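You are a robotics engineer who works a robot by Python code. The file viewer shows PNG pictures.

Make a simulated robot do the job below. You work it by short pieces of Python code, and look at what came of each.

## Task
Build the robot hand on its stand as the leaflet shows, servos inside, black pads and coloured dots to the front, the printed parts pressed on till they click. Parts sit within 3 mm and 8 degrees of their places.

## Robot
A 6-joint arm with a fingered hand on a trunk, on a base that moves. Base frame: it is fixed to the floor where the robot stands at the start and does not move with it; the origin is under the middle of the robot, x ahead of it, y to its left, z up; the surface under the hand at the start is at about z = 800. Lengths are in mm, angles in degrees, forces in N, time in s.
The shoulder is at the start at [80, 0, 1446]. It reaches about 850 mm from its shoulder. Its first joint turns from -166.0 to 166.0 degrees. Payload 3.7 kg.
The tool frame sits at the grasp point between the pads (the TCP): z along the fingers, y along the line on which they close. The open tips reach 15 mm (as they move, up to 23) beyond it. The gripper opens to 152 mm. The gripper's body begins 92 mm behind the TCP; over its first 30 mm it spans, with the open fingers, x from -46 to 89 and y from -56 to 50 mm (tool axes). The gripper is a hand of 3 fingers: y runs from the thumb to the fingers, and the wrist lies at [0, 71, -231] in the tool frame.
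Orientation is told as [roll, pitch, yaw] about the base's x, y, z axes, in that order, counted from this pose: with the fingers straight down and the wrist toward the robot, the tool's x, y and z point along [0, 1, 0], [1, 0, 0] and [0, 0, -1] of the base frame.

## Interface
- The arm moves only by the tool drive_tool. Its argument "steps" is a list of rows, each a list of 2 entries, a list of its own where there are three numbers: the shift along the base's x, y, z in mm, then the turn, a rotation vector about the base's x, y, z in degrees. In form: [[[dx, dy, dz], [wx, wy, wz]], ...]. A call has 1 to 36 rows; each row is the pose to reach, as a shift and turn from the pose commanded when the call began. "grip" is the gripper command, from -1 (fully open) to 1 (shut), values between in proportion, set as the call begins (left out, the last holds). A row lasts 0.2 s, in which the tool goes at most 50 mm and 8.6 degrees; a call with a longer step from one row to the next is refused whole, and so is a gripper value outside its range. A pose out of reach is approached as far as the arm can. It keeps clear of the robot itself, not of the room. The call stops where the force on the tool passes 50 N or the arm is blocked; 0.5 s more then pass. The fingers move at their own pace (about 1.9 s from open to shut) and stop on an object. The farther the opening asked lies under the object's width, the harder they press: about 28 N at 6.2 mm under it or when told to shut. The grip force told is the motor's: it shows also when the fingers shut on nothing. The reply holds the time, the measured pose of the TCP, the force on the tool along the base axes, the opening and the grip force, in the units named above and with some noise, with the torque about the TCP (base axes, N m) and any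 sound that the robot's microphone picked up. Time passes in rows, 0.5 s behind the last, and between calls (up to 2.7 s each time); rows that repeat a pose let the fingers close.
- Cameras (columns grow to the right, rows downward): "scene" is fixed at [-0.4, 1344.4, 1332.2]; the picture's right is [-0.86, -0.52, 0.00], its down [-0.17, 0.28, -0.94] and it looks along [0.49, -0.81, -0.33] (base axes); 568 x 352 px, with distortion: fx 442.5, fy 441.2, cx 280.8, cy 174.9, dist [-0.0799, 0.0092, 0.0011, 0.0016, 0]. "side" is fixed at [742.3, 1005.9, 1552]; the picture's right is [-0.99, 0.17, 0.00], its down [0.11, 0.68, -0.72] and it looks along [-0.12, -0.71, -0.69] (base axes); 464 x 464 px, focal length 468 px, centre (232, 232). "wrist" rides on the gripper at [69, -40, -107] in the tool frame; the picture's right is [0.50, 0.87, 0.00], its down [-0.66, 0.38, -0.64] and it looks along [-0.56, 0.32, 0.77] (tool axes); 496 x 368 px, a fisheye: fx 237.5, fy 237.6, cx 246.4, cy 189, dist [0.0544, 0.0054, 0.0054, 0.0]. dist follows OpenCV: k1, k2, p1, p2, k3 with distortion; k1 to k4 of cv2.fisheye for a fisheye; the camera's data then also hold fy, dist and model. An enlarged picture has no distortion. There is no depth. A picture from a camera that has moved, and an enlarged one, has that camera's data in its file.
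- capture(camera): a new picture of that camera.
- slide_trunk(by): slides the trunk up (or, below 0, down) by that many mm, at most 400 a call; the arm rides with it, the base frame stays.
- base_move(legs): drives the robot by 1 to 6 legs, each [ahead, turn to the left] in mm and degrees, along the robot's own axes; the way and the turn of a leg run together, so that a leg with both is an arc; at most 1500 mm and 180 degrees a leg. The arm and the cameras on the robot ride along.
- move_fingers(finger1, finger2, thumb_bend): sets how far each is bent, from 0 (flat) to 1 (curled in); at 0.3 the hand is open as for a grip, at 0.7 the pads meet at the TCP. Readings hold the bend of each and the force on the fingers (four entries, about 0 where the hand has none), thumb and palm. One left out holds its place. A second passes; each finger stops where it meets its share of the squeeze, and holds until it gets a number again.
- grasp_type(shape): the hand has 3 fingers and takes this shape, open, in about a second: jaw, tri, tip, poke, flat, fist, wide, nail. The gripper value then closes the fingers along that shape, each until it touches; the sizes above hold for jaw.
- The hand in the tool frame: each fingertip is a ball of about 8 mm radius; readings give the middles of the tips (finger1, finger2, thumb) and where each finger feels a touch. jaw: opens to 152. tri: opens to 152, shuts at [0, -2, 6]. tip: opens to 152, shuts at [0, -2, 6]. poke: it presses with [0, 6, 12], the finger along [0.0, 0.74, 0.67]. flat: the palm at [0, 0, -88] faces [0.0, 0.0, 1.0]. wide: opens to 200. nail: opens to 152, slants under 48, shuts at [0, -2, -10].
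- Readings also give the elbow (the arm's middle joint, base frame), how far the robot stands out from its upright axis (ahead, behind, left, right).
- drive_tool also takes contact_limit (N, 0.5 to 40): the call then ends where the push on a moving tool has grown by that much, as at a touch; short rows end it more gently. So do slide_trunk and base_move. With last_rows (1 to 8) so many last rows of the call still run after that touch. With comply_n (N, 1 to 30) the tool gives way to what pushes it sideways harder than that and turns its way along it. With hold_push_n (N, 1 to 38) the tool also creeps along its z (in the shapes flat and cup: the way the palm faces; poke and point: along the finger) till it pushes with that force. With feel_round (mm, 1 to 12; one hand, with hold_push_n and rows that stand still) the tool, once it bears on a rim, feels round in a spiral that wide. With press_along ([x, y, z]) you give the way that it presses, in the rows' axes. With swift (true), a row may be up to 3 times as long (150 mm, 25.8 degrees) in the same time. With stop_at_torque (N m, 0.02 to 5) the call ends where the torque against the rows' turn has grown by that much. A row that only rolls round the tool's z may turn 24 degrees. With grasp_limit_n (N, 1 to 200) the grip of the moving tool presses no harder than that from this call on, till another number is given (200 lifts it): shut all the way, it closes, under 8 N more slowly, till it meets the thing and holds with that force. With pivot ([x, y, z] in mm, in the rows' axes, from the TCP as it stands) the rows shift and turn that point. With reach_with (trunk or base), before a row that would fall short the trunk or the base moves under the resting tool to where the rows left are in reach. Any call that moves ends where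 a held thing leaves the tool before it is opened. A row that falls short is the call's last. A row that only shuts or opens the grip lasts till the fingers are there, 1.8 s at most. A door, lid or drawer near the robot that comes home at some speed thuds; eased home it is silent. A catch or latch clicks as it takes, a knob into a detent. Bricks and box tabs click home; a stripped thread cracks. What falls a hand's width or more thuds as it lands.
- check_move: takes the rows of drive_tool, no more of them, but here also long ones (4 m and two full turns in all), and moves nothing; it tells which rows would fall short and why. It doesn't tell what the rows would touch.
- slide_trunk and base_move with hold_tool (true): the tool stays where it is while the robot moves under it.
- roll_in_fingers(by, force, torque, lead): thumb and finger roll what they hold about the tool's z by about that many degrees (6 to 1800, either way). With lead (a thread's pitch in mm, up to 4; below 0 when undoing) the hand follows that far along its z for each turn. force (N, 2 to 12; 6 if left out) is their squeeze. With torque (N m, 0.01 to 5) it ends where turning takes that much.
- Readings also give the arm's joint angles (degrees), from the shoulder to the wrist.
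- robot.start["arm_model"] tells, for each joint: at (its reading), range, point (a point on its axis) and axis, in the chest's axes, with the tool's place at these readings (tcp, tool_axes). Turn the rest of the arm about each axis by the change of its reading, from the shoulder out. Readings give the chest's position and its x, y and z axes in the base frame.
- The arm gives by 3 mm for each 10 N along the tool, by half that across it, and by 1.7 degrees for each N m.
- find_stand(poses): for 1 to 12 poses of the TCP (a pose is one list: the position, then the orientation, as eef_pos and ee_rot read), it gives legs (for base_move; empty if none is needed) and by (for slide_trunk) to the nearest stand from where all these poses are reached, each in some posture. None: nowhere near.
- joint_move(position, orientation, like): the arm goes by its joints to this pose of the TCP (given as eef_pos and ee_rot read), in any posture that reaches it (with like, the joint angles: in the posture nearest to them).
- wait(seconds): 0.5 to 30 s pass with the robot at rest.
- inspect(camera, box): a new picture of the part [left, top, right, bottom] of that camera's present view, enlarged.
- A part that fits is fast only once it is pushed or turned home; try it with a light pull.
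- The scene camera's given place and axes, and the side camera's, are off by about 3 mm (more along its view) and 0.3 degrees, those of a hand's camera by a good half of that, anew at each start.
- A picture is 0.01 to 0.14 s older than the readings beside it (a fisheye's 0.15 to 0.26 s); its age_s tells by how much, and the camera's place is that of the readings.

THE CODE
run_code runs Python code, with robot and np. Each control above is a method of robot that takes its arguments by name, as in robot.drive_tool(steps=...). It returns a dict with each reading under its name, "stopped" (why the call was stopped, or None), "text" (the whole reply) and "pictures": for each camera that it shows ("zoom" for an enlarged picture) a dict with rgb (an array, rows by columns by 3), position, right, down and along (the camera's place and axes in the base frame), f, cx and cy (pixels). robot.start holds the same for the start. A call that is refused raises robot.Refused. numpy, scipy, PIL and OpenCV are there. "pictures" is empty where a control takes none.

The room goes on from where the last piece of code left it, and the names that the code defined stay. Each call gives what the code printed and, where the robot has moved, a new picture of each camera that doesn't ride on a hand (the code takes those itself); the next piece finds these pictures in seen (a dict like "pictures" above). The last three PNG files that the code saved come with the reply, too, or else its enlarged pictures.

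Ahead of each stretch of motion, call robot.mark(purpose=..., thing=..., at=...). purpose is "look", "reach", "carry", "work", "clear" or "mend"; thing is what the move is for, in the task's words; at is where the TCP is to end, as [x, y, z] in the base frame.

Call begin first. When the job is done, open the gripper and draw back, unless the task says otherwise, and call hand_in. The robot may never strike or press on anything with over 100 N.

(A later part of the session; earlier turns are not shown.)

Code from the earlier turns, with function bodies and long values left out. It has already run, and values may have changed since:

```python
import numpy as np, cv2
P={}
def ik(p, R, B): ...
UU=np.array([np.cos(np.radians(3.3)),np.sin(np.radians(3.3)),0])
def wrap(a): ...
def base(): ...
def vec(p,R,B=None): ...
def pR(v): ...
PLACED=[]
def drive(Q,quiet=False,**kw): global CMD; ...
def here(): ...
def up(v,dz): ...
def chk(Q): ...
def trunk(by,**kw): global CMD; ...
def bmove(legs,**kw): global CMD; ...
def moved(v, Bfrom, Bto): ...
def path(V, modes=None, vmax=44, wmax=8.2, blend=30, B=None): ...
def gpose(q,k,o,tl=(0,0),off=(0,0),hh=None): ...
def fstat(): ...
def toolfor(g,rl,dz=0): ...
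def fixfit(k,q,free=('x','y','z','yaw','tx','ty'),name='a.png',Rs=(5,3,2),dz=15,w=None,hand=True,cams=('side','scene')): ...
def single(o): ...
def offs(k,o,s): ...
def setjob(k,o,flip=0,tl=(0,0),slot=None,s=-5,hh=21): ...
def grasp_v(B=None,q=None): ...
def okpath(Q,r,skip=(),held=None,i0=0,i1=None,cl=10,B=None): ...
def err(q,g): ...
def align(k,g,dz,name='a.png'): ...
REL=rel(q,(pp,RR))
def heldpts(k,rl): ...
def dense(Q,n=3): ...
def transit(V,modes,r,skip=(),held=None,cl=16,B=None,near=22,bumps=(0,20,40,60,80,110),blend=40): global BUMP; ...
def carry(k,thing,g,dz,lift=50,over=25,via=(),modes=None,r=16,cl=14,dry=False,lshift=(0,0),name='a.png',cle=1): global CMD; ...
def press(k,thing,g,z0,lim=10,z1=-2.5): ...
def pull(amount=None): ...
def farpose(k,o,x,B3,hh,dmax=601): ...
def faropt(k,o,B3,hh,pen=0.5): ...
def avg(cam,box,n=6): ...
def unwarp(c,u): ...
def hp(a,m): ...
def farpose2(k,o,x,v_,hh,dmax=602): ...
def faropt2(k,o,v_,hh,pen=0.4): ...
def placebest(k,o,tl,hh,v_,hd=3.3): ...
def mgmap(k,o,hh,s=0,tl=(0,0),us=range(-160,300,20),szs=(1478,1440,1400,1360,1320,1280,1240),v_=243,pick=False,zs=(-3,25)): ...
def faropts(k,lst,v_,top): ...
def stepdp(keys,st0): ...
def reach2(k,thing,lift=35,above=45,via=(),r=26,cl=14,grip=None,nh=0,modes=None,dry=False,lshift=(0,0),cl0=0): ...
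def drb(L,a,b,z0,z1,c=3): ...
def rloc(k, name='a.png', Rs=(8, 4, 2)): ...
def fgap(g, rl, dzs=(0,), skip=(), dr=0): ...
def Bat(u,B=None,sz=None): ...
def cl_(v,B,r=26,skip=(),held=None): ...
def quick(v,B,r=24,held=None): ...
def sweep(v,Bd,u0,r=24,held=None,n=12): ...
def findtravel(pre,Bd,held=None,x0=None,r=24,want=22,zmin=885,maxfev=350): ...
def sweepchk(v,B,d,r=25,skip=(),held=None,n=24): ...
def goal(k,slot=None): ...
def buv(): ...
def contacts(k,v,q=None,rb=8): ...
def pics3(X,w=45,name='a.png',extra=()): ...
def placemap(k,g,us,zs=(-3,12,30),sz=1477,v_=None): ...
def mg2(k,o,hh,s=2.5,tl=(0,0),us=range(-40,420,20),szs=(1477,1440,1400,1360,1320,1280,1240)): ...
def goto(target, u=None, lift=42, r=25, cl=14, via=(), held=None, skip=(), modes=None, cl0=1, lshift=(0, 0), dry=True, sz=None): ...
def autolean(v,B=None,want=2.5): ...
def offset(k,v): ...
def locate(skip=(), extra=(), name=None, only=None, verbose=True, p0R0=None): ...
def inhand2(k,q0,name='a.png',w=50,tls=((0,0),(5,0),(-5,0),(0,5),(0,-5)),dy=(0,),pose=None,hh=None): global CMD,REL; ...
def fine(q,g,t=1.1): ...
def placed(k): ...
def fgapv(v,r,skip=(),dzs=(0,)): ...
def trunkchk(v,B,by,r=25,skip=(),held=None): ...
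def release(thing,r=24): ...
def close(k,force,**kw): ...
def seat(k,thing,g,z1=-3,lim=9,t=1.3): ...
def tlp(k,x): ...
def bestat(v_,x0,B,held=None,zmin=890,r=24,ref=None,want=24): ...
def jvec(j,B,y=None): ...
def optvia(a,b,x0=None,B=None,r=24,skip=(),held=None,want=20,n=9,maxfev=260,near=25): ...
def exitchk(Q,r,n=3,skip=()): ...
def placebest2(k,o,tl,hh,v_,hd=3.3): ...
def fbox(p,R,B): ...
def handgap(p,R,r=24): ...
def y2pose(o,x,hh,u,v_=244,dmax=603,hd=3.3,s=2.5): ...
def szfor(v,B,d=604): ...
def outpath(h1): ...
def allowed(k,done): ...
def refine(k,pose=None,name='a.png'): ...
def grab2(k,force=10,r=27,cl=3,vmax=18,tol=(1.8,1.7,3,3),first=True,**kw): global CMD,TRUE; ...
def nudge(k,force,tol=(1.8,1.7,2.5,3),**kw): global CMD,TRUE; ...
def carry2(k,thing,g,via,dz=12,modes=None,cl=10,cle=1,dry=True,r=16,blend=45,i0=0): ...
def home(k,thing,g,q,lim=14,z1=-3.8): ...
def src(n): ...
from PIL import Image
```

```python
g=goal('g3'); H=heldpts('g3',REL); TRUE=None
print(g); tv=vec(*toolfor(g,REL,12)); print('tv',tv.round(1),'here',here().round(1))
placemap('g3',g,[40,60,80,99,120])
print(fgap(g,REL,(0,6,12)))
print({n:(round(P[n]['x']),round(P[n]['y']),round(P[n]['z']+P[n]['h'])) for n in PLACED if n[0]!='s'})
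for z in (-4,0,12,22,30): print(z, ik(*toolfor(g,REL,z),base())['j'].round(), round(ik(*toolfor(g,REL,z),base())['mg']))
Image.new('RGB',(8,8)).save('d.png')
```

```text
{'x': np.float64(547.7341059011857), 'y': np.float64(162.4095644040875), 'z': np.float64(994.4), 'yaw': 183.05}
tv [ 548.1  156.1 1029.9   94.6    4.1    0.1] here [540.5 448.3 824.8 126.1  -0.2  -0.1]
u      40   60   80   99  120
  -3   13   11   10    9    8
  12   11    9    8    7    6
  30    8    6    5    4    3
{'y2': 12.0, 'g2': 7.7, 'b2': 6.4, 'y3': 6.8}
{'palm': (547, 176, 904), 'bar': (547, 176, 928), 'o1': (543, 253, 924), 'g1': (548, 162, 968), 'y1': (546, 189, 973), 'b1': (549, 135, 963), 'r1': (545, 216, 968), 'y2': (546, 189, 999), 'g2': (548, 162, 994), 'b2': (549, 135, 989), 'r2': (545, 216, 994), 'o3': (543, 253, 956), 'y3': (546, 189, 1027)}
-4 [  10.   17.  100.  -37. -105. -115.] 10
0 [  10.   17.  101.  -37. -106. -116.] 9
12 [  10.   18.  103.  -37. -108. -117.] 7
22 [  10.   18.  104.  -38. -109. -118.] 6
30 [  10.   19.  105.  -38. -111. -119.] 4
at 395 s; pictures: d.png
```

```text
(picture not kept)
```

```python
h0=here()
g2_=dict(g); g2_['y']-=2.5
tv=vec(*toolfor(g2_,REL,12))
b=autolean(tv+[12,-22,8,0,0,0],want=5)
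via=[h0+[4,-3,32,0,0,0],[612,300,965,116,0,0],autolean(np.array([628,172,1035,104,2,0]),want=6),b]
print(np.round(via))
carry2('g3','green tip',g2_,via,dz=12,modes='LWWWL',dry=True)
Image.new('RGB',(8,8)).save('d.png')
```

```text
[[ 545.  445.  857.  126.   -0.   -0.]
 [ 612.  300.  965.  116.    0.    0.]
 [ 628.  172. 1035.  104.    2.   -0.]
 [ 560.  132. 1038.   95.    4.    0.]]
bump 0 rows 13 margin 7 clear (12, 'y3') max lean 4
15 rows; joint margin (7.3, 12, [10.0, 18.0, 103.0, -37.0, -108.0, -117.0]) max dj 12 near: {'h_g2': (4, 14), 'y3': (10, 14), 'h_y2': (11, 12), 'h_b2': (11, 12), 'h_y3': (11, 12), 'g2': (15, 14), 'y2': (17, 12), 'b2': (17, 12), 'r2': (25, 7), 'h_y1': (28, 14)}
ok True not driven
[[ 544.  445.  847.  126.   -0.   -0.]
 [ 571.  389.  899.  122.   -0.   -0.]
 [ 600.  327.  945.  118.   -0.   -0.]
 [ 617.  259.  987.  112.    1.    0.]
 [ 622.  186. 1026.  105.    2.    0.]
 [ 568.  140. 1037.   96.    4.    0.]
 [ 548.  154. 1030.   95.    4.    0.]
 [ 548.  154. 1030.   95.    4.    0.]]
at 395 s; pictures: scene, side, d.png
```

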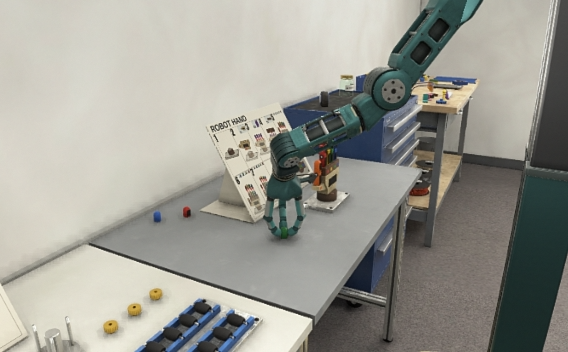

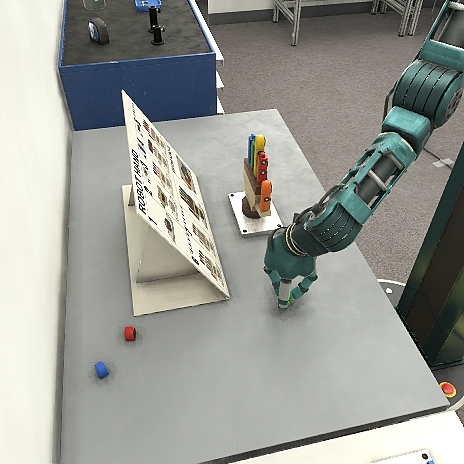

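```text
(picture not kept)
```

```python
q=carry2('g3','green tip',g2_,via,dz=12,modes='LWWWL',dry=False)
print(err(q,g))
```

```text
bump 0 rows 13 margin 7 clear (12, 'y3') max lean 4
15 rows; joint margin (7.3, 12, [10.0, 18.0, 103.0, -37.0, -108.0, -117.0]) max dj 12 near: {'h_g2': (4, 14), 'y3': (10, 14), 'h_y2': (11, 12), 'h_b2': (11, 12), 'h_y3': (11, 12), 'g2': (15, 14), 'y2': (17, 12), 'b2': (17, 12), 'r2': (25, 7), 'h_y1': (28, 14)}
t=398.3 pos=[547.8, 151.5, 1031.2] rot=[-0.5, -4.0, 94.8] F=[-0.6, -0.4, 0.3] T=[-0.02, 0.0, 0.01] w=11.4 gf=8.7 stop=None {'mean force': [0.05, -0.09, -0.02], 'touch': [[9.3, 8.9, 6.8], [-9.3, 7.9, 6.2], [-0.9, -3.7, 6.1]], "joints allow a turn about the tool's z of": [10.0, -60.0]}
tips [[15.8, 9.1, 7.0], [-15.0, 7.7, 5.5], [-0.3, -9.7, 5.2]] r [18.2 16.8  9.7] ff [9.8, 10.5, 0.0, 0.0, 4.4, 0.0] bend [0.64, 0.65, 0.68] {'touch': [[9.3, 8.9, 6.8], [-9.3, 7.9, 6.2], [-0.9, -3.7, 6.1]]}
locate d [-0.75 -0.24 -0.72  0.22 -0.32  0.19] true [ 547.1  151.3 1030.5] y3:0.02 b2:0.10 g2:0.04 b1:0.08 g1:0.07 y1:0.03
err x=-1.1 y=-3.0 dz=13.1 yaw=0.1 tilt=-0.2,-0.4 q=[  0.14   0.88 401.  ] | slip [ 0.4 -0.6 -0.6] | arm off [-1.  -2.3  0.5]
err x=-1.1 y=-5.5 dz=13.1 yaw=0.1 tilt=-0.2,-0.4 q=[  0.14   0.88 401.  ]
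at 398 s; pictures: scene, side, a.png
```

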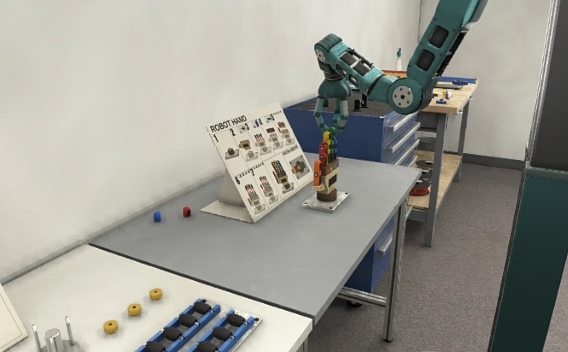

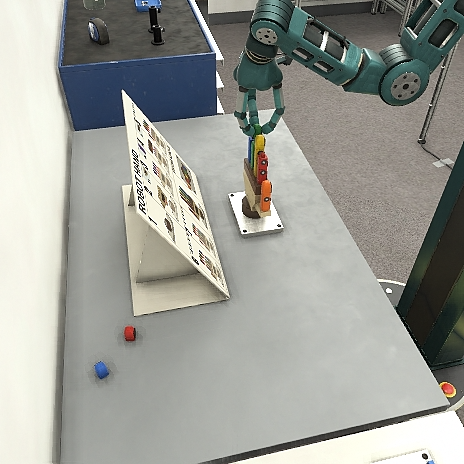

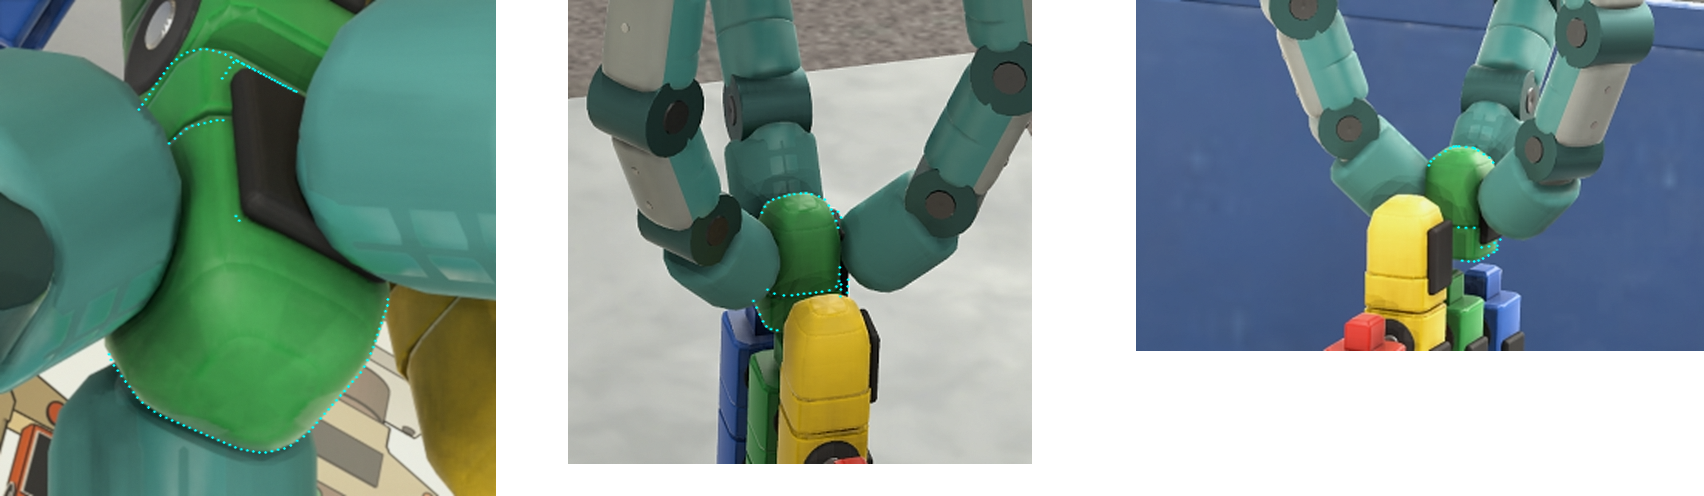

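```python
q=align('g3',g,10.5); print(fine(q,g,1.3))
```

```text
locate d [-0.55  0.44 -1.68  0.14 -0.27  0.31] true [ 547.9  156.7 1027.9] y3:0.02 b2:0.10 g2:0.03 b1:0.04 g1:0.05 y1:0.03
err x=-0.4 y=0.5 dz=10.4 yaw=-1.6 tilt=1.1,-0.4 q=[  0.13   0.91 363.  ] | slip [-0.3  0.3  0.2] | arm off [-0.5  0.1  0.1]
True
at 399 s; pictures: scene, side, a.png
```

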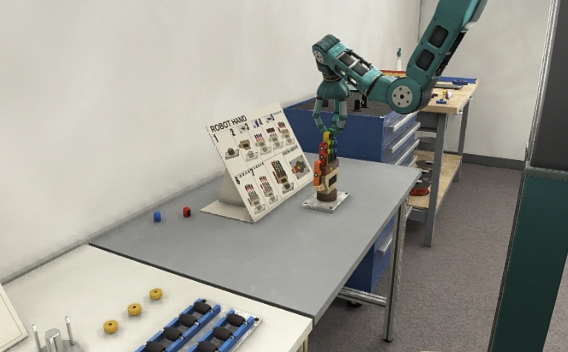

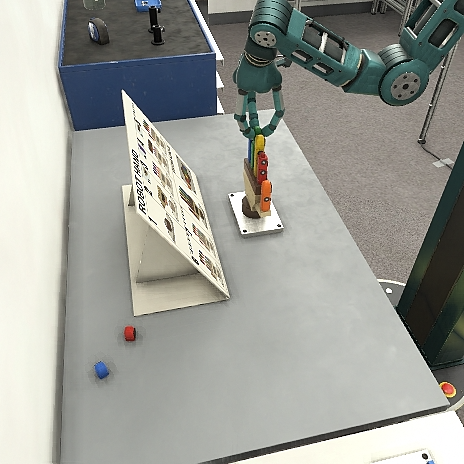

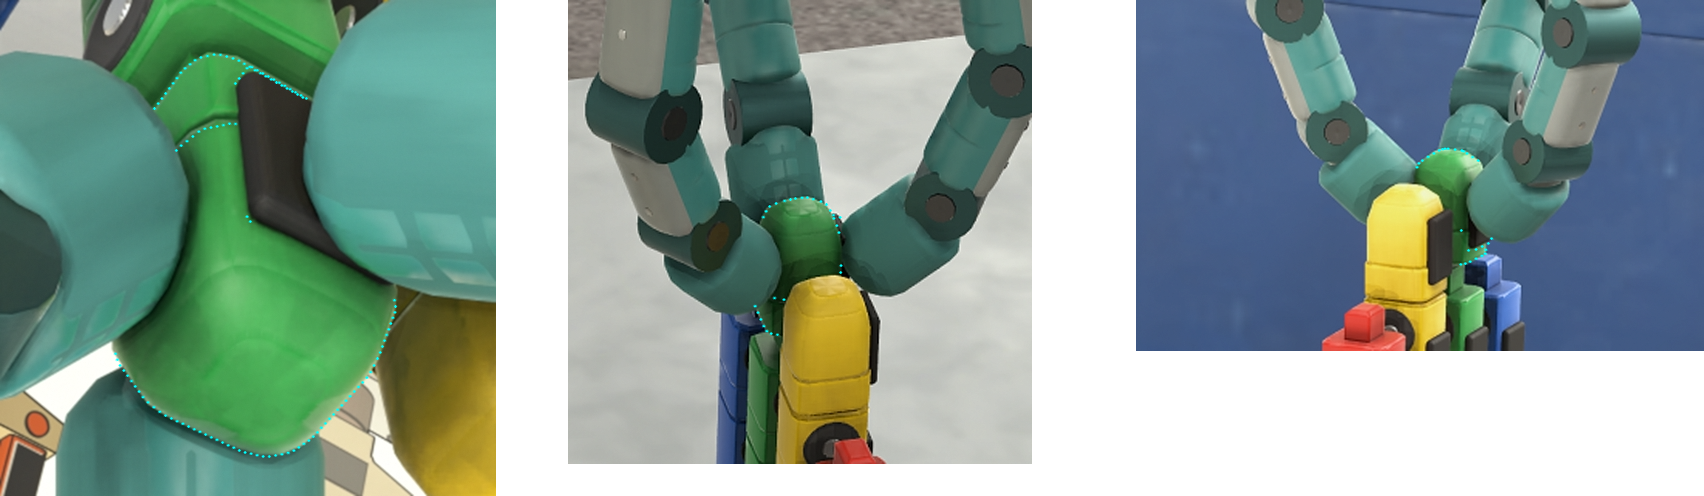

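```python
q=home('g3','green tip',g,q)
```

```text
press: [550.5, 156.3, 1017.3] F [-2.1, 0.8, 10.9] heard snap stop  seat tcp [ 548.5  156.7 1017.6]
tips [[15.6, 9.1, 5.6], [-13.6, 8.0, 5.7], [-0.1, -9.8, 6.3]] r [18.1 15.8  9.8] ff [12.8, 12.2, 0.1, 0.1, 4.6, 0.1] bend [0.65, 0.66, 0.68] {'touch': [[10.8, 8.8, 6.4], [-9.7, 8.4, 6.4], [-0.6, -4.1, 6.2]]}
locate d [-1.26  0.43 -0.95  0.19  0.02  0.41] true [ 549.2  156.7 1016.4] y3:0.04 b2:0.05 g2:0.06 b1:0.07 g1:0.07 palm:0.15
err x=0.3 y=-0.5 dz=0.6 yaw=-1.2 tilt=-0.7,-0.3 q=[  0.15   0.91 329.  ] | slip [ 0.5 -0.4 -1.9] | arm off [0.7 0.  2.5]
pull: cmd +5.5 moved 0.6 F [0.1, 0.8, -0.5] mean [-0.83, 0.31, -0.94] heard None
at 403 s; pictures: scene, side, a.png
```

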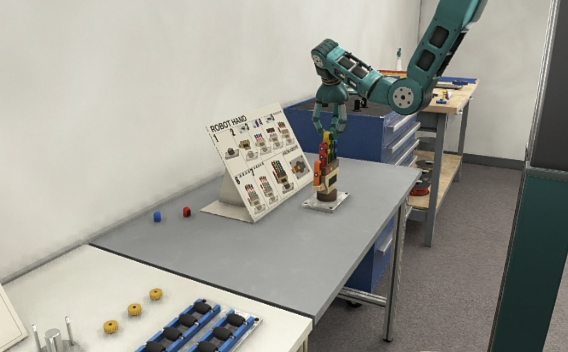

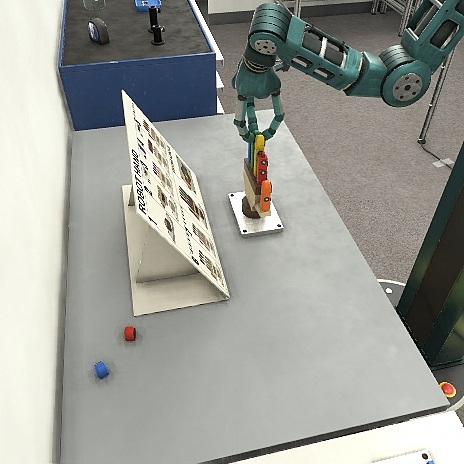

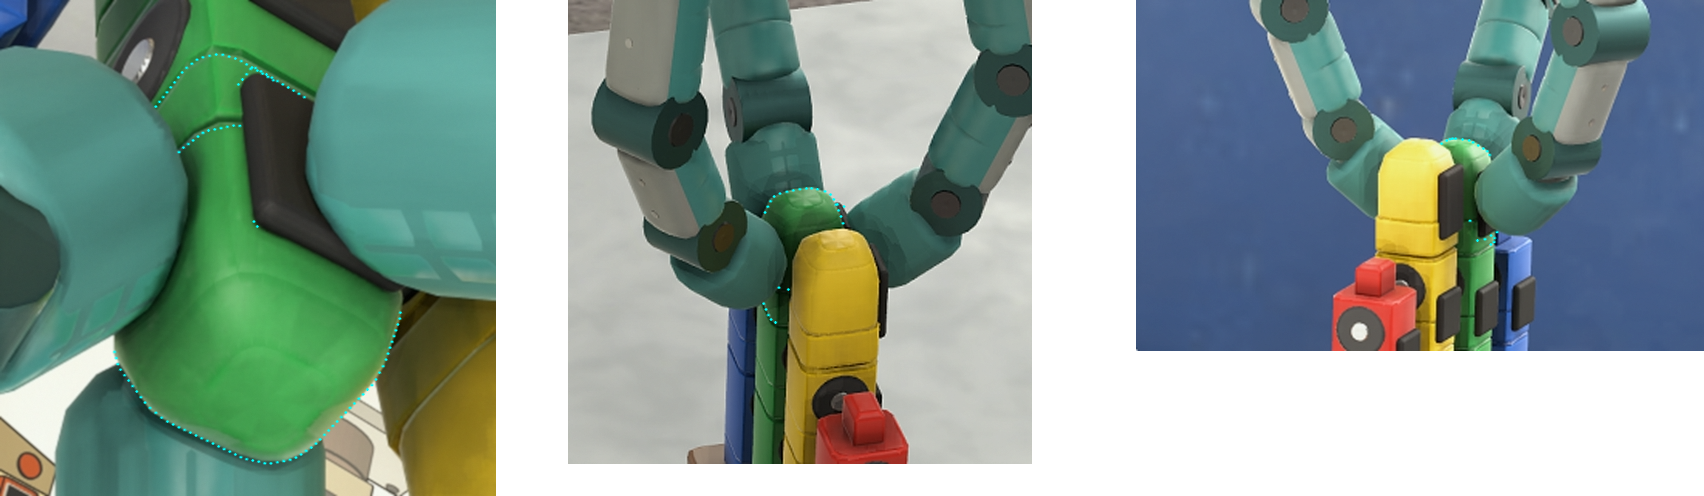

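```python
r=pull(2.0); fstat()
Image.new('RGB',(8,8)).save('d.png')
```

```text
pull: cmd +2.0 moved 2.4 F [-0.8, -0.9, -4.7] mean [-0.03, -1.36, -3.67] heard None
tips [[15.6, 9.1, 5.6], [-13.6, 8.0, 5.7], [-0.1, -9.8, 6.3]] r [18.1 15.8  9.8] ff [9.9, 10.1, 0.0, 0.0, 3.6, 0.0] bend [0.64, 0.66, 0.68] {'touch': [[11.6, 8.6, 5.6], [-8.6, 8.3, 5.9], [-0.6, -3.5, 6.2]]}
at 404 s; pictures: scene, side, d.png
```

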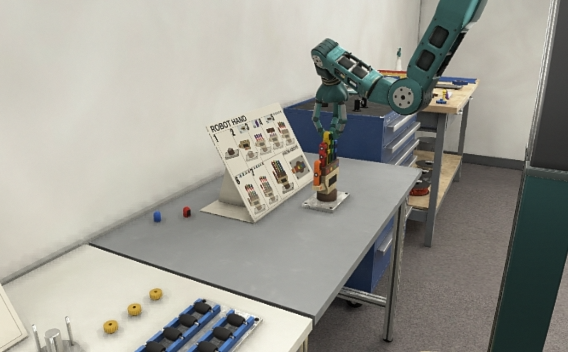

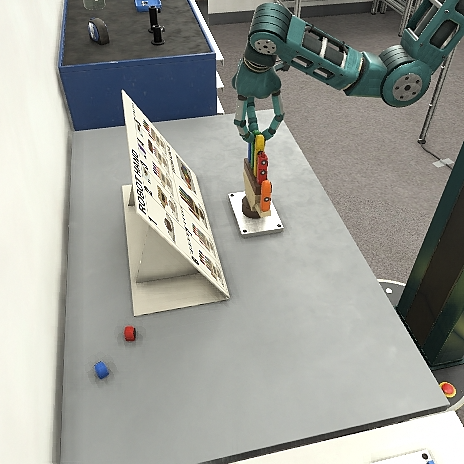

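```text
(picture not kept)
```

```python
placed('g3')
v=here(); print(v.round(1))
for r_ in (21,22,24): print(r_,fgapv(v,r_,(),(0,)), fgapv(v,r_,(),(6,12,18,24)))
print({k:{a:round(float(b),1) for a,b in P[k].items() if a in('x','y','z','yaw','h')} for k in ('b3','r3')})
B=base(); print('base',np.round(B,1),buv())
for o in (-90,90,-30,30,150,-150):
    print(o, 'pick yaw',round(wrap(P['b3']['yaw']+o)), 'place', round(wrap(183.05+o)), single(o))
for uu in (380,390,398):
    for sz in (1420,1440,1460):
        Bi=Bat(uu,B,sz)[0]; row=[]
        for lean in ((0,-8),(0,-11),(0,-14),(4,-11),(-4,-11)):
            p,R=gpose(P['b3'],'b3',-90,tlp('b3',lean),offs('b3',-90,4.3),16.5); m,c=quick(vec(p,R),Bi,24); row.append('%3d/%3d/%3d'%(m,c['wall'],c['leaf']))
        print(uu,sz,row)
Image.new('RGB',(8,8)).save('d.png')
```

```text
[ 549.2  156.7 1023.9   96.6    3.6    0.5]
21 {'y2': 15.8, 'g2': 14.4, 'b2': 11.2, 'y3': 7.1, 'g3': 1.5} {'y2': 19.2, 'g2': 19.0, 'b2': 17.2, 'y3': 7.1, 'g3': 2.1}
22 {'y2': 16.1, 'g2': 15.1, 'b2': 11.1, 'y3': 7.4, 'g3': 2.4} {'y2': 19.5, 'g2': 19.6, 'b2': 17.1, 'y3': 7.4, 'g3': 3.0}
24 {'y2': 16.9, 'g2': 16.5, 'b2': 11.1, 'y3': 8.1, 'g3': 4.2} {'y2': 20.2, 'g2': 20.9, 'b2': 17.1, 'y3': 8.1, 'g3': 4.7}
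{'b3': {'x': 899.0, 'y': 550.6, 'z': 800.1, 'yaw': -60.9, 'h': 28.0}, 'r3': {'x': 849.1, 'y': 482.2, 'z': 800.1, 'yaw': 171.9, 'h': 28.0}}
base [  85.4  249.8    3.2 1477. ] u 99.7 v 244.5 hd 3.2 sz 1477.0
-90 pick yaw -151 place 93 (2, 90)
90 pick yaw 29 place -87 (2, -90)
-30 pick yaw -91 place 153 (1, -90)
30 pick yaw -31 place -147 (0, 90)
150 pick yaw 89 place -27 (1, 90)
-150 pick yaw 149 place 33 (0, -90)
380 1420 ['  4/  4/ 23', '  7/ 10/ 26', ' 12/ 17/ 30', '  2/ 10/ 14', ' 12/ 10/ 39']
380 1440 ['  8/  4/ 25', ' 13/ 10/ 28', ' 13/ 17/ 32', '  6/ 10/ 16', ' 11/ 10/ 41']
380 1460 ['  0/  4/ 29', '  3/ 10/ 31', '  5/ 17/ 34', '  4/ 10/ 18', ' -2/ 10/ 46']
390 1420 ['  4/  4/ 22', '  8/ 10/ 25', ' 12/ 17/ 29', '  3/ 10/ 13', ' 12/ 10/ 37']
390 1440 ['  8/  4/ 24', ' 12/ 10/ 27', ' 14/ 17/ 30', '  6/ 10/ 15', ' 17/ 10/ 40']
390 1460 ['  6/  4/ 26', '  9/ 10/ 29', '  8/ 17/ 33', '  7/ 10/ 17', '  3/ 10/ 43']
398 1420 ['  5/  4/ 21', '  8/ 10/ 24', ' 12/ 17/ 28', '  4/ 10/ 12', ' 12/ 10/ 36']
398 1440 ['  8/  4/ 23', ' 13/ 10/ 26', ' 16/ 17/ 29', '  7/ 10/ 14', ' 17/ 10/ 39']
398 1460 [' 11/  4/ 25', ' 11/ 10/ 28', ' 10/ 17/ 32', '  9/ 10/ 16', '  8/ 10/ 41']
at 404 s; pictures: d.png
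```

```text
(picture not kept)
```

```python
for o in (150,30):
    print('o',o); mg2('b3',o,16.5,4.3,us=range(-120,420,40),szs=(1477,1440,1400,1360))
print('o -90 lean'); mg2('b3',-90,16.5,4.3,tl=tlp('b3',(-2,-13)),us=range(-120,420,40),szs=(1477,1440,1400))
print('o -90 half lean'); mg2('b3',-90,16.5,4.3,tl=tlp('b3',(-1,-7)),us=range(-120,420,40),szs=(1477,1440))
print('o -90 no lean'); mg2('b3',-90,16.5,4.3,us=range(-120,420,40),szs=(1477,1440))
print(tlp('b3',(-2,-13)))
Image.new('RGB',(8,8)).save('d.png')
```

```text
o 150
        -120   -80   -40     0    40    80   120   160   200   240   280   320   360   400
1477     |     |     |     |     |     |     |     |     |     |     |     |     |     |  
1440     |     |     |     |     |     |     |     |     |     |     |     |     |     |  
1400     |     |     |     |     |     |     |     |     |     |     |     |     |     |  
1360     |     |     |     |     |     |     |     |     |     |     |     |     |     |  
o 30
        -120   -80   -40     0    40    80   120   160   200   240   280   320   360   400
1477     |     |29   |32   |27   |22   |18   |14   |11   | 7   | 4   |     |     |     |  
1440     | 8   |34   |27   |21   |16   |12   | 8   | 4   | 0   |     |     |     |     |  
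1400     |20   |28   |21   |15   |10   | 5   | 1   |     |     |     |     |     |     |  
1360     |29   |22   |15   |10   | 4   |     |     |     |     |     |     |     |     |  
o -90 lean
        -120   -80   -40     0    40    80   120   160   200   240   280   320   360   400
1477     |     |     | 0   |15   |11   | 8   | 6   | 4   | 4   | 3   | 4   | 6   | x   |  
1440     |     |     |15   |10   | 7   | 4   | 2   | 0   |     |     |     | 0  2|    9|  
1400     |     |     |11   | 6   | 3   | 0   |     |     |     |     |    0|    2|    4|  
o -90 half lean
        -120   -80   -40     0    40    80   120   160   200   240   280   320   360   400
1477     |     |     |16   |15   |11   | 8   | 6   | 5   | 4   | 4   | 5   | 6   | x   |  
1440     |     |     |15   |10   | 6   | 3   | 1   | 0   |     |     |     | 0   |    x|  
o -90 no lean
        -120   -80   -40     0    40    80   120   160   200   240   280   320   360   400
1477     |     |     |20   |15   |11   | 8   | 6   | 5   | 4   | 5   | 6   | 3   |     |  
1440     |     |10   |15   |10   | 6   | 3   | 1   |     |     |     |     |     |     |  
(np.float64(10.390664676438591), np.float64(-8.064371493291423))
at 404 s; pictures: d.png
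```

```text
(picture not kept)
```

```python
setjob('b3',-90,0,tlp('b3',(-2,-13)),None,s=4.3,hh=16.5)
B=base(); Bd,d=Bat(390,B,1444); gv=grasp_v(Bd); print('grasp',gv.round(1),'drive',round(d))
for du in (-9,0,9):
    Bi=Bat(390+du,B,1444)[0]
    for z in (0,15,30,45):
        m,c=quick(up(gv,z),Bi,27); print(du,z,round(m),{a:round(b) for a,b in c.items() if b<45}, ik(*pR(up(gv,z)),Bi)['j'].round())
print(contacts('b3',gv))
T=moved(up(gv,33+30),Bat(390,B)[0],B); print('travel',T.round(1), ik(*pR(T),B)['j'].round(), ik(*pR(here()),B)['j'].round())
Image.new('RGB',(8,8)).save('d.png')
```

```text
grasp [901.4 552.9 822.5 209.1  -2.  -13. ] drive 290
-9 0 13 {'leaf': 38, 'wall': 15} [ -34.   29.   39.  -33.  -21. -149.]
-9 15 16 {'leaf': 40, 'wall': 15} [ -34.   27.   47.  -27.  -26. -156.]
-9 30 12 {'leaf': 43, 'wall': 15} [ -34.   26.   53.  -23.  -31. -160.]
-9 45 9 {'wall': 15} [ -34.   24.   58.  -21.  -34. -163.]
0 0 15 {'leaf': 36, 'wall': 15} [ -34.   27.   43.  -32.  -23. -151.]
0 15 16 {'leaf': 39, 'wall': 15} [ -34.   25.   50.  -27.  -28. -156.]
0 30 12 {'leaf': 42, 'wall': 15} [ -34.   24.   56.  -23.  -32. -160.]
0 45 9 {'wall': 15} [ -34.   23.   61.  -21.  -36. -163.]
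9 0 17 {'leaf': 35, 'wall': 15} [ -35.   25.   47.  -31.  -25. -151.]
9 15 16 {'leaf': 38, 'wall': 15} [ -35.   23.   53.  -26.  -29. -156.]
9 30 12 {'leaf': 41, 'wall': 15} [ -35.   22.   59.  -24.  -33. -160.]
9 45 10 {'leaf': 45, 'wall': 15} [ -35.   21.   63.  -21.  -37. -162.]
[(np.float64(19.6), [16.9, -5.6, 17.1]), (np.float64(19.9), [-16.9, -5.3, 12.3]), (np.float64(12.9), [-0.2, 17.0, 18.8])]
travel [611.6 536.7 885.5 209.1  -2.  -13. ] [ -34.   24.   56.  -23.  -32. -160.] [  10.   17.  102.  -37. -106. -118.]
at 404 s; pictures: d.png
```

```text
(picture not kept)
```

```python
h0=here()
a1=up(h0,12); a2=autolean(h0+[3,-2,32,0,0,0],want=4)
print(a1.round(1),a2.round(1), ik(*pR(a1),B)['mg'], ik(*pR(a2),B)['mg'])
vv=optvia(a2,T,r=24,want=22)
print(vv.round())
Q,ok=transit([h0,a1,a2,vv,T],'LLJJ',24,(),None,10)
okpath(Q,23,i0=1); exitchk(Q,23,4); print(Q.round())
Image.new('RGB',(8,8)).save('d.png')
```

```text
[ 549.2  156.7 1035.9   96.6    3.6    0.5] [ 552.2  154.7 1055.9   96.6    3.6    0.5] 6.979475388467208 4.226865473401986
via [ -19.   18.  114.  -41. -103. -140.] (np.float64(14.005920576026273), np.float64(490.16271537805295), 6.0, (22, 'y3'))
[ 565.  328. 1089.  142.   -5.   -3.]
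bump 0 rows 17 margin 5 clear (20, 'y3') max lean 13
16 rows; joint margin (5.6, 0, [5.0, 20.0, 107.0, -39.0, -109.0, -125.0]) max dj 9 near: {'y3': (20, 0), 'g3': (25, 0)}
exit gaps {'y2': 16.5, 'g2': 15.8, 'b2': 11.1, 'y3': 7.8, 'g3': 3.2}
[[ 551.  156. 1047.   97.    4.    1.]
 [ 559.  183. 1061.  104.    2.    1.]
 [ 565.  212. 1066.  112.    1.    0.]
 [ 568.  242. 1072.  120.   -1.   -0.]
 [ 569.  272. 1078.  127.   -2.   -1.]
 [ 568.  302. 1084.  135.   -4.   -2.]
 [ 572.  327. 1083.  143.   -6.   -3.]
 [ 586.  345. 1070.  150.   -7.   -4.]
 [ 602.  363. 1052.  158.   -9.   -5.]
 [ 616.  385. 1031.  166.  -10.   -6.]
 [ 626.  408. 1008.  174.  -10.   -8.]
 [ 632.  434.  984.  182.   -9.   -9.]
 [ 634.  462.  957.  190.   -8.  -11.]
 [ 630.  492.  930.  198.   -6.  -12.]
 [ 621.  517.  905.  204.   -4.  -13.]
 [ 615.  531.  891.  208.   -3.  -13.]
 [ 612.  537.  885.  209.   -2.  -13.]]
at 404 s; pictures: scene, side, d.png
```

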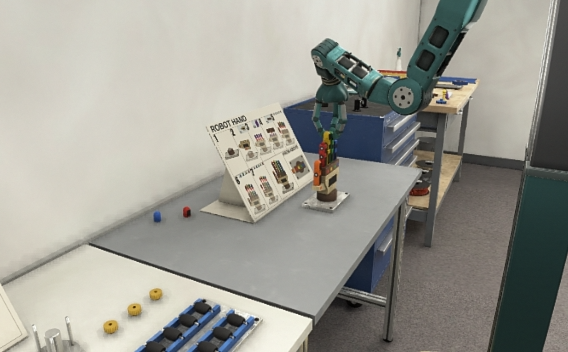

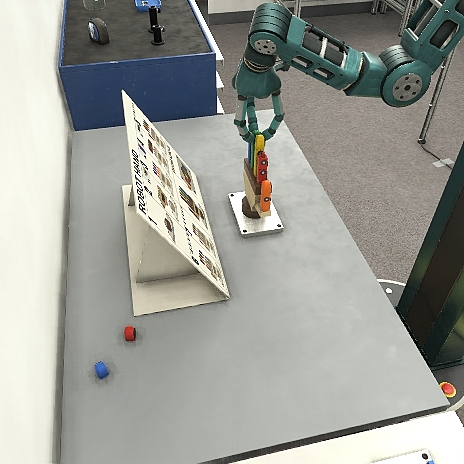

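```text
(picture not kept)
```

```python
Q=np.vstack([a1,up(Q[0],5),Q[1:]]); Q[2,2]+=2
print(chk(Q)); 
ok=okpath(Q,23,i0=2) and sweepchk(T,B,d*1.03,27)>12
print(ok)
if ok and release('green tip',23):
    robot.mark(purpose='reach',thing='blue tip',at=gv[:3].round().tolist())
    r=drive(Q)
    if not r['stopped']:
        print(err(fixfit('g3',P['g3'],name='a.png',w=60,dz=8),goal('g3')))
```

```text
every row is in reach
16 rows; joint margin (5.3, 0, [5.0, 20.0, 107.0, -39.0, -110.0, -125.0]) max dj 9 near: {'y3': (22, 0), 'g3': (27, 0)}
sweep {'leaf': 38, 'wall': 6, 'r3': 53, 'b3': 39}
False
at 404 s; pictures: scene, side
```

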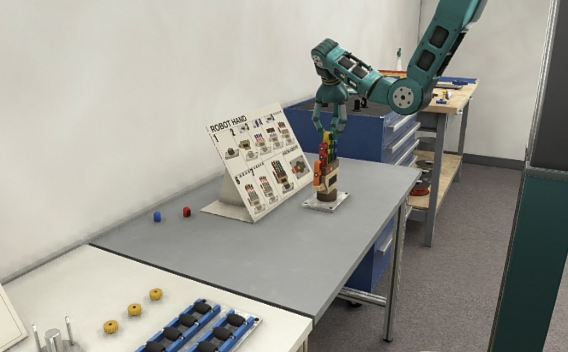

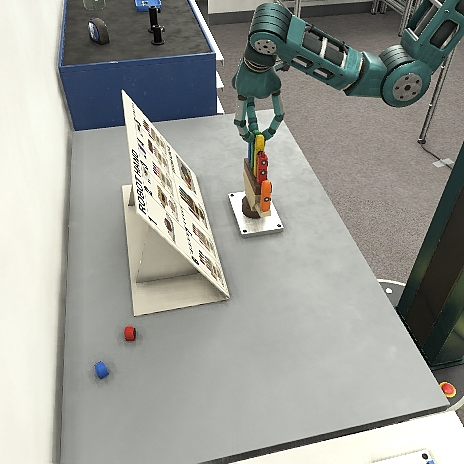

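```python
T2=T+np.r_[-14*UU[:2],0,0,0,0]
Q,ok=transit([h0,a1,a2,vv,T2],'LLJJ',24,(),None,10)
Q=np.vstack([a1,up(Q[0],5),Q[1:]]); Q[2,2]+=2
print(chk(Q)); 
ok=okpath(Q,23,i0=2) and sweepchk(T2,B,d*1.03,27)>12
print(ok); 
if ok and release('green tip',23):
    robot.mark(purpose='reach',thing='blue tip',at=gv[:3].round().tolist())
    r=drive(Q)
    if not r['stopped']:
        print(err(fixfit('g3',P['g3'],name='a.png',w=60,dz=8),goal('g3')))
```

```text
bump 0 rows 17 margin 5 clear (20, 'y3') max lean 13
every row is in reach
16 rows; joint margin (5.3, 0, [5.0, 20.0, 107.0, -39.0, -110.0, -125.0]) max dj 9 near: {'y3': (22, 0), 'g3': (26, 0)}
sweep {'leaf': 38, 'wall': 20, 'r3': 53, 'b3': 41}
True
tips [[21.5, 11.5, 6.2], [-19.5, 12.6, 6.1], [0.3, -22.6, 6.3]] r [24.4 23.2 22.6] ff [0.1, 0.1, 0.0, 0.0, 0.0, 0.1] bend [0.62, 0.62, 0.62] {}
t=409.9 pos=[598.4, 536.1, 881.6] rot=[8.3, 11.0, -150.7] F=[-0.1, 0.5, 0.8] T=[0.03, -0.03, 0.0] w=30.8 gf=0.1 stop=None {"joints allow a turn about the tool's z of": [70.0, 0.0]}
err x=0.2 y=0.8 dz=1.2 yaw=2.1 tilt=0.7,0.3 q=[  0.19   0.94 143.  ]
at 410 s; pictures: scene, side, a.png
```

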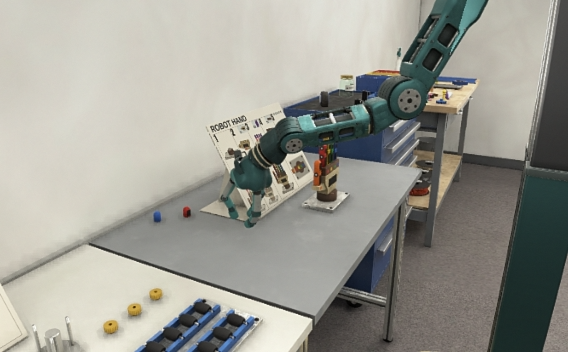

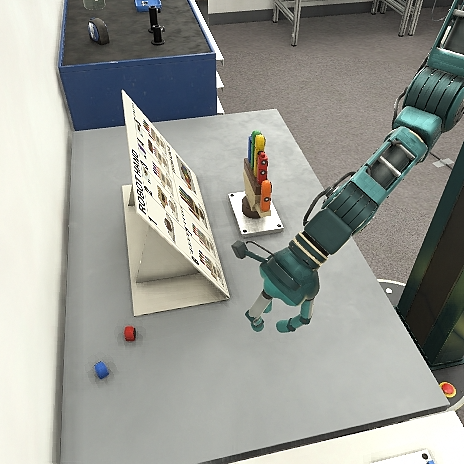

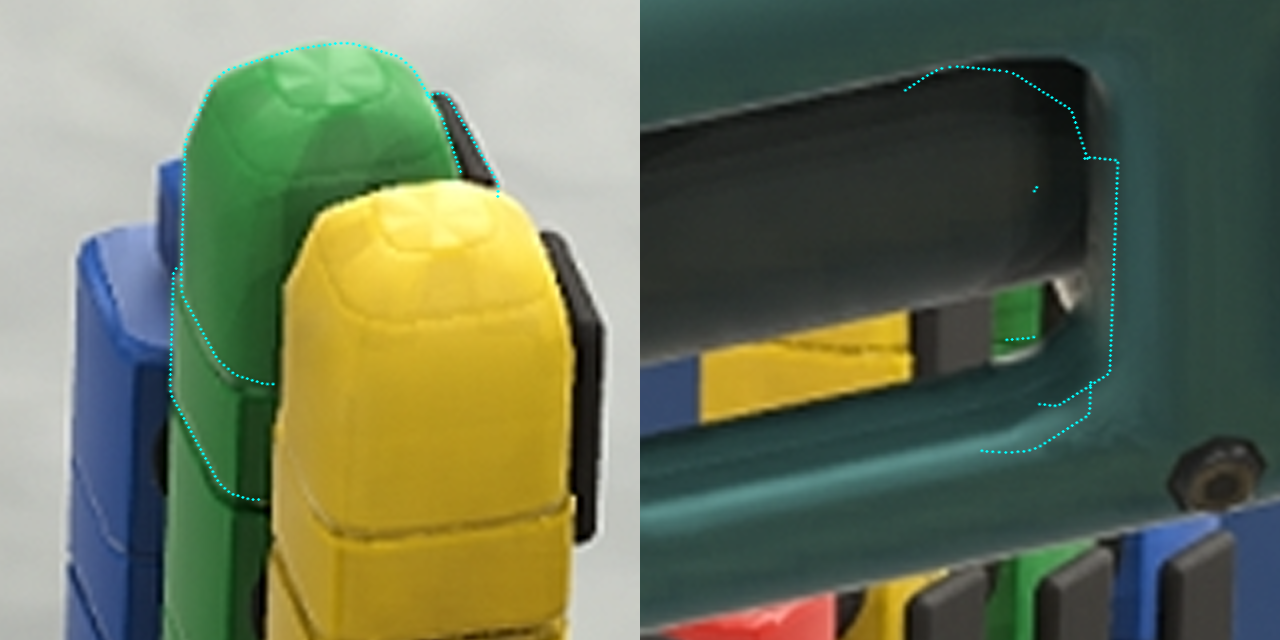

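```python
B=base(); Bd,d=Bat(390,B)
if sweepchk(here(),B,d*1.03,23)>12:
    r=bmove([[round(d),0]]); print(buv()); print(here().round(1))
    print(trunkchk(here(),base(),-33,23))
```

```text
sweep {'leaf': 39, 'wall': 20, 'r3': 55, 'b3': 40}
t=412.0 pos=[879.6, 551.5, 883.1] rot=[8.4, 11.0, -150.8] F=[0.3, 0.2, 0.6] T=[0.01, -0.04, 0.01] w=30.8 gf=0.1 stop=None {}
base [ 367.   264.8    3.1 1477. ] uv [382. 243.]
u 381.7 v 243.3 hd 3.1 sz 1477.0
[879.6 551.5 883.1 208.4  -2.  -13.7]
trunk way {'wall': 39, 'r3': 31, 'b3': 13}
13
at 412 s; pictures: scene, side
```

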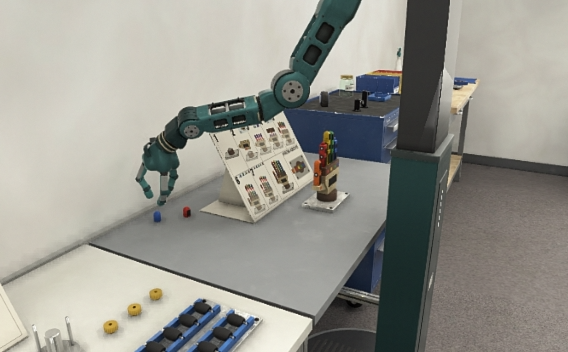

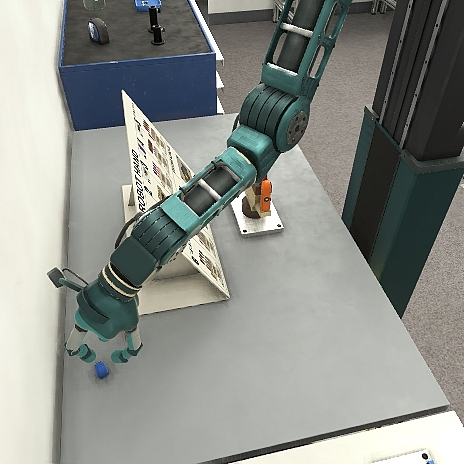

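```python
B=base()
for sz in (1436,1440,1443,1447):
    Bi=(*B[:3],sz); print(sz,[round(quick(up(grasp_v(Bi),z),Bi,27)[0]) for z in (-3,0,15,30)])
if trunkchk(here(),B,-35,23)>9:
    r=trunk(-35); print(buv())
    pp,RR,L=locate(name='b.png'); print(vec(pp,RR).round(1), here().round(1))
    q=refine('b3',(pp,RR))
```

```text
1436 [15, 16, 14, 10]
1440 [14, 15, 15, 11]
1443 [13, 14, 16, 12]
1447 [10, 12, 17, 13]
trunk way {'wall': 39, 'r3': 30, 'b3': 11}
t=413.1 pos=[881.3, 552.7, 847.7] rot=[8.3, 10.9, -150.8] F=[-0.6, -1.0, 0.2] T=[0.01, -0.01, -0.03] w=30.8 gf=0.0 stop=None {}
u 383.7 v 243.4 hd 3.0 sz 1443.1
locate d [ 2.38  0.9  -2.56  0.05 -0.01  0.03] true [883.7 553.6 845.1] b3:0.06
[883.7 553.6 845.1 208.4  -1.9 -13.5] [881.3 552.7 847.7 208.4  -2.  -13.5]
32 err x=0.1 y=-0.3 dz=1.0 yaw=0.0 tilt=0.0,0.0 q=[  0.17   0.96 384.  ]
32 err x=0.1 y=-0.3 dz=1.0 yaw=0.1 tilt=0.0,0.0 q=[  0.17   0.97 384.  ]
32 err x=0.1 y=-0.3 dz=1.0 yaw=0.1 tilt=0.0,0.0 q=[  0.17   0.97 384.  ]
at 413 s; pictures: scene, side, b.png, a.png
```

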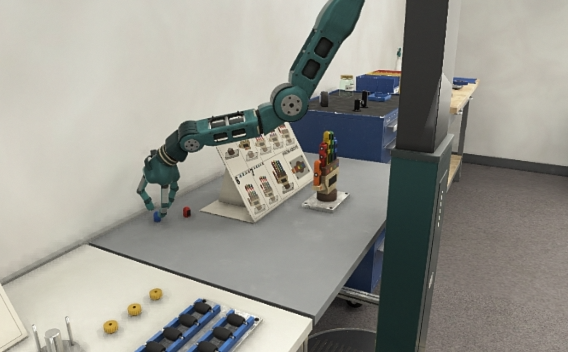

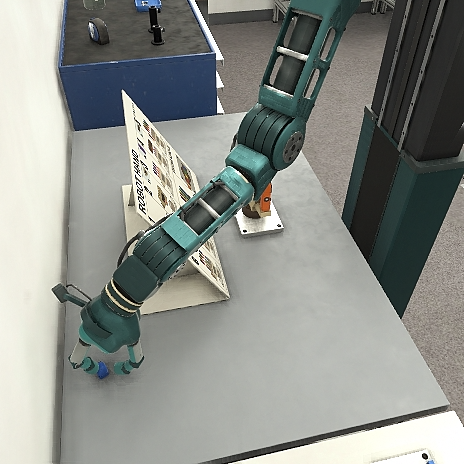

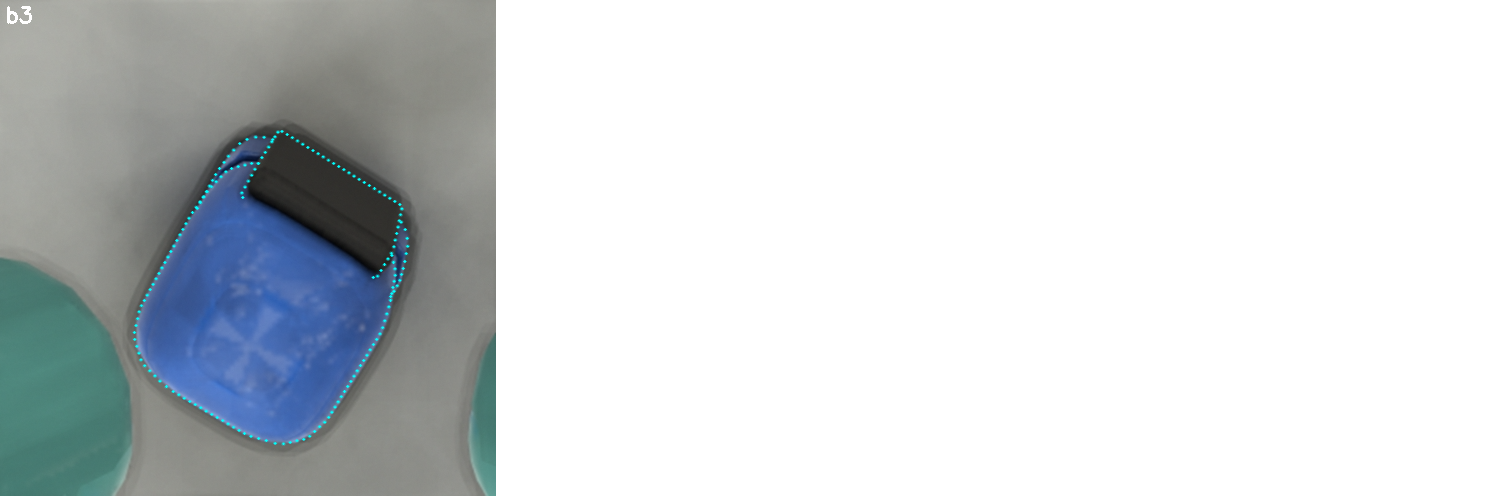

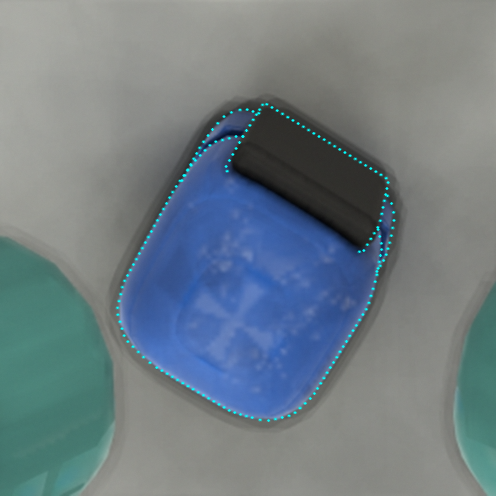

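```python
CMD=(pp,RR); gv=grasp_v(); h0=here()
Qt=path([h0,up(gv,min(22,(h0[2]-gv[2])*.6)),gv],vmax=18)
gm=min(min(fgapv(v,r_).get('b3',99) for r_ in (25,27)) for v in dense(np.vstack([h0,Qt]),2)); print('gap',gm)
if gm>2.5:
    q=grab2('b3',8,r=27,tol=(1.5,1.6,2.3,3),tls=((0,0),(5,0),(-5,0),(0,5),(0,-5),(0,-9)))
```

```text
gap 5.5
locate d [ 2.43  0.79 -2.22  0.07 -0.01  0.  ] true [883.7 553.5 845.5] b3:0.06
6 rows; joint margin (14.4, 5, [-34.0, 29.0, 40.0, -33.0, -22.0, -150.0]) max dj 7 near: {'wall': (15, 5)}
locate d [-0.22  1.61 -2.51 -0.02  0.04  0.07] true [899.6 552.1 822.4] b3:0.04
off (along single, across, z, yaw) [-2.   0.2 -0.1 -0.1]
not closed
at 414 s; pictures: scene, side, b.png
```

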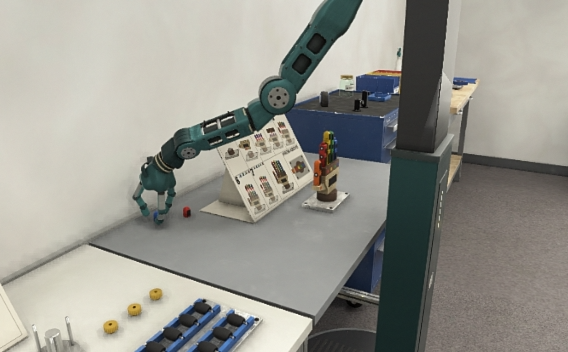

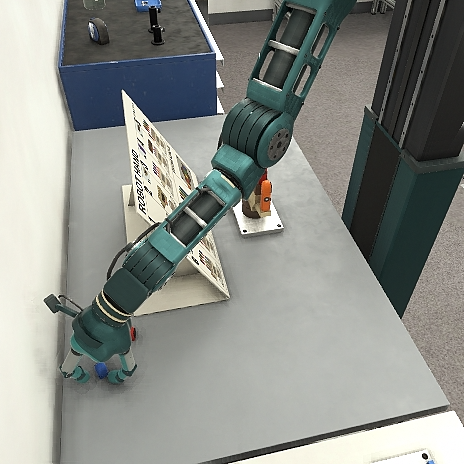

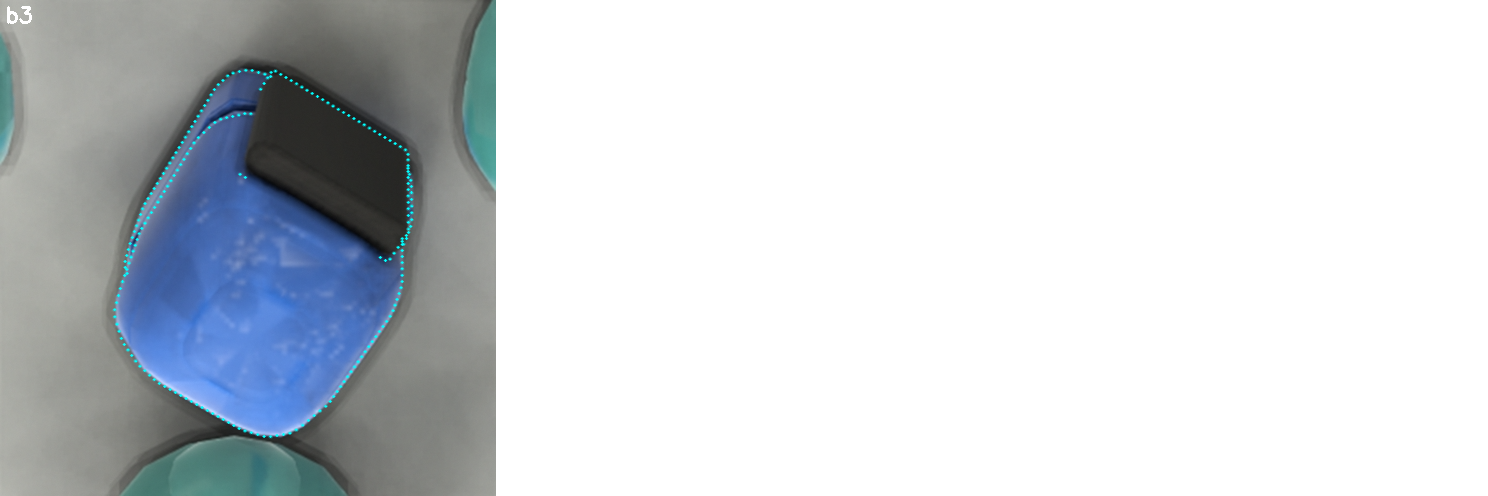

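```python
q=nudge('b3',8,tol=(1.4,1.6,2.3,3),tls=((0,0),(5,0),(-5,0),(0,5),(0,-5),(0,-9)))
```

```text
locate d [ 0.1   1.9  -1.98 -0.05  0.06  0.06] true [900.6 552.9 822.4] b3:0.05
off (along single, across, z, yaw) [-0.7  0.4 -0.  -0.1]
tips [[17.6, 10.0, 5.6], [-13.2, 7.9, 6.5], [0.0, -9.2, 4.6]] r [20.2 15.4  9.2] ff [7.5, 7.3, 0.1, 0.0, 4.1, 0.1] bend [0.64, 0.66, 0.69] {'touch': [[12.0, 10.7, 4.6], [-7.2, 7.9, 6.3], [-0.6, -1.9, 4.1]]}
in hand: err x=-0.3 y=-3.2 dz=2.9 yaw=-3.5 tilt=1.6,-4.9 q=[  0.09   0.98 368.  ] scores [-3. -3. -5. -5. -5.]
rel [ 1.1  7.8 18.7]
at 417 s; pictures: scene, side, a.png
```

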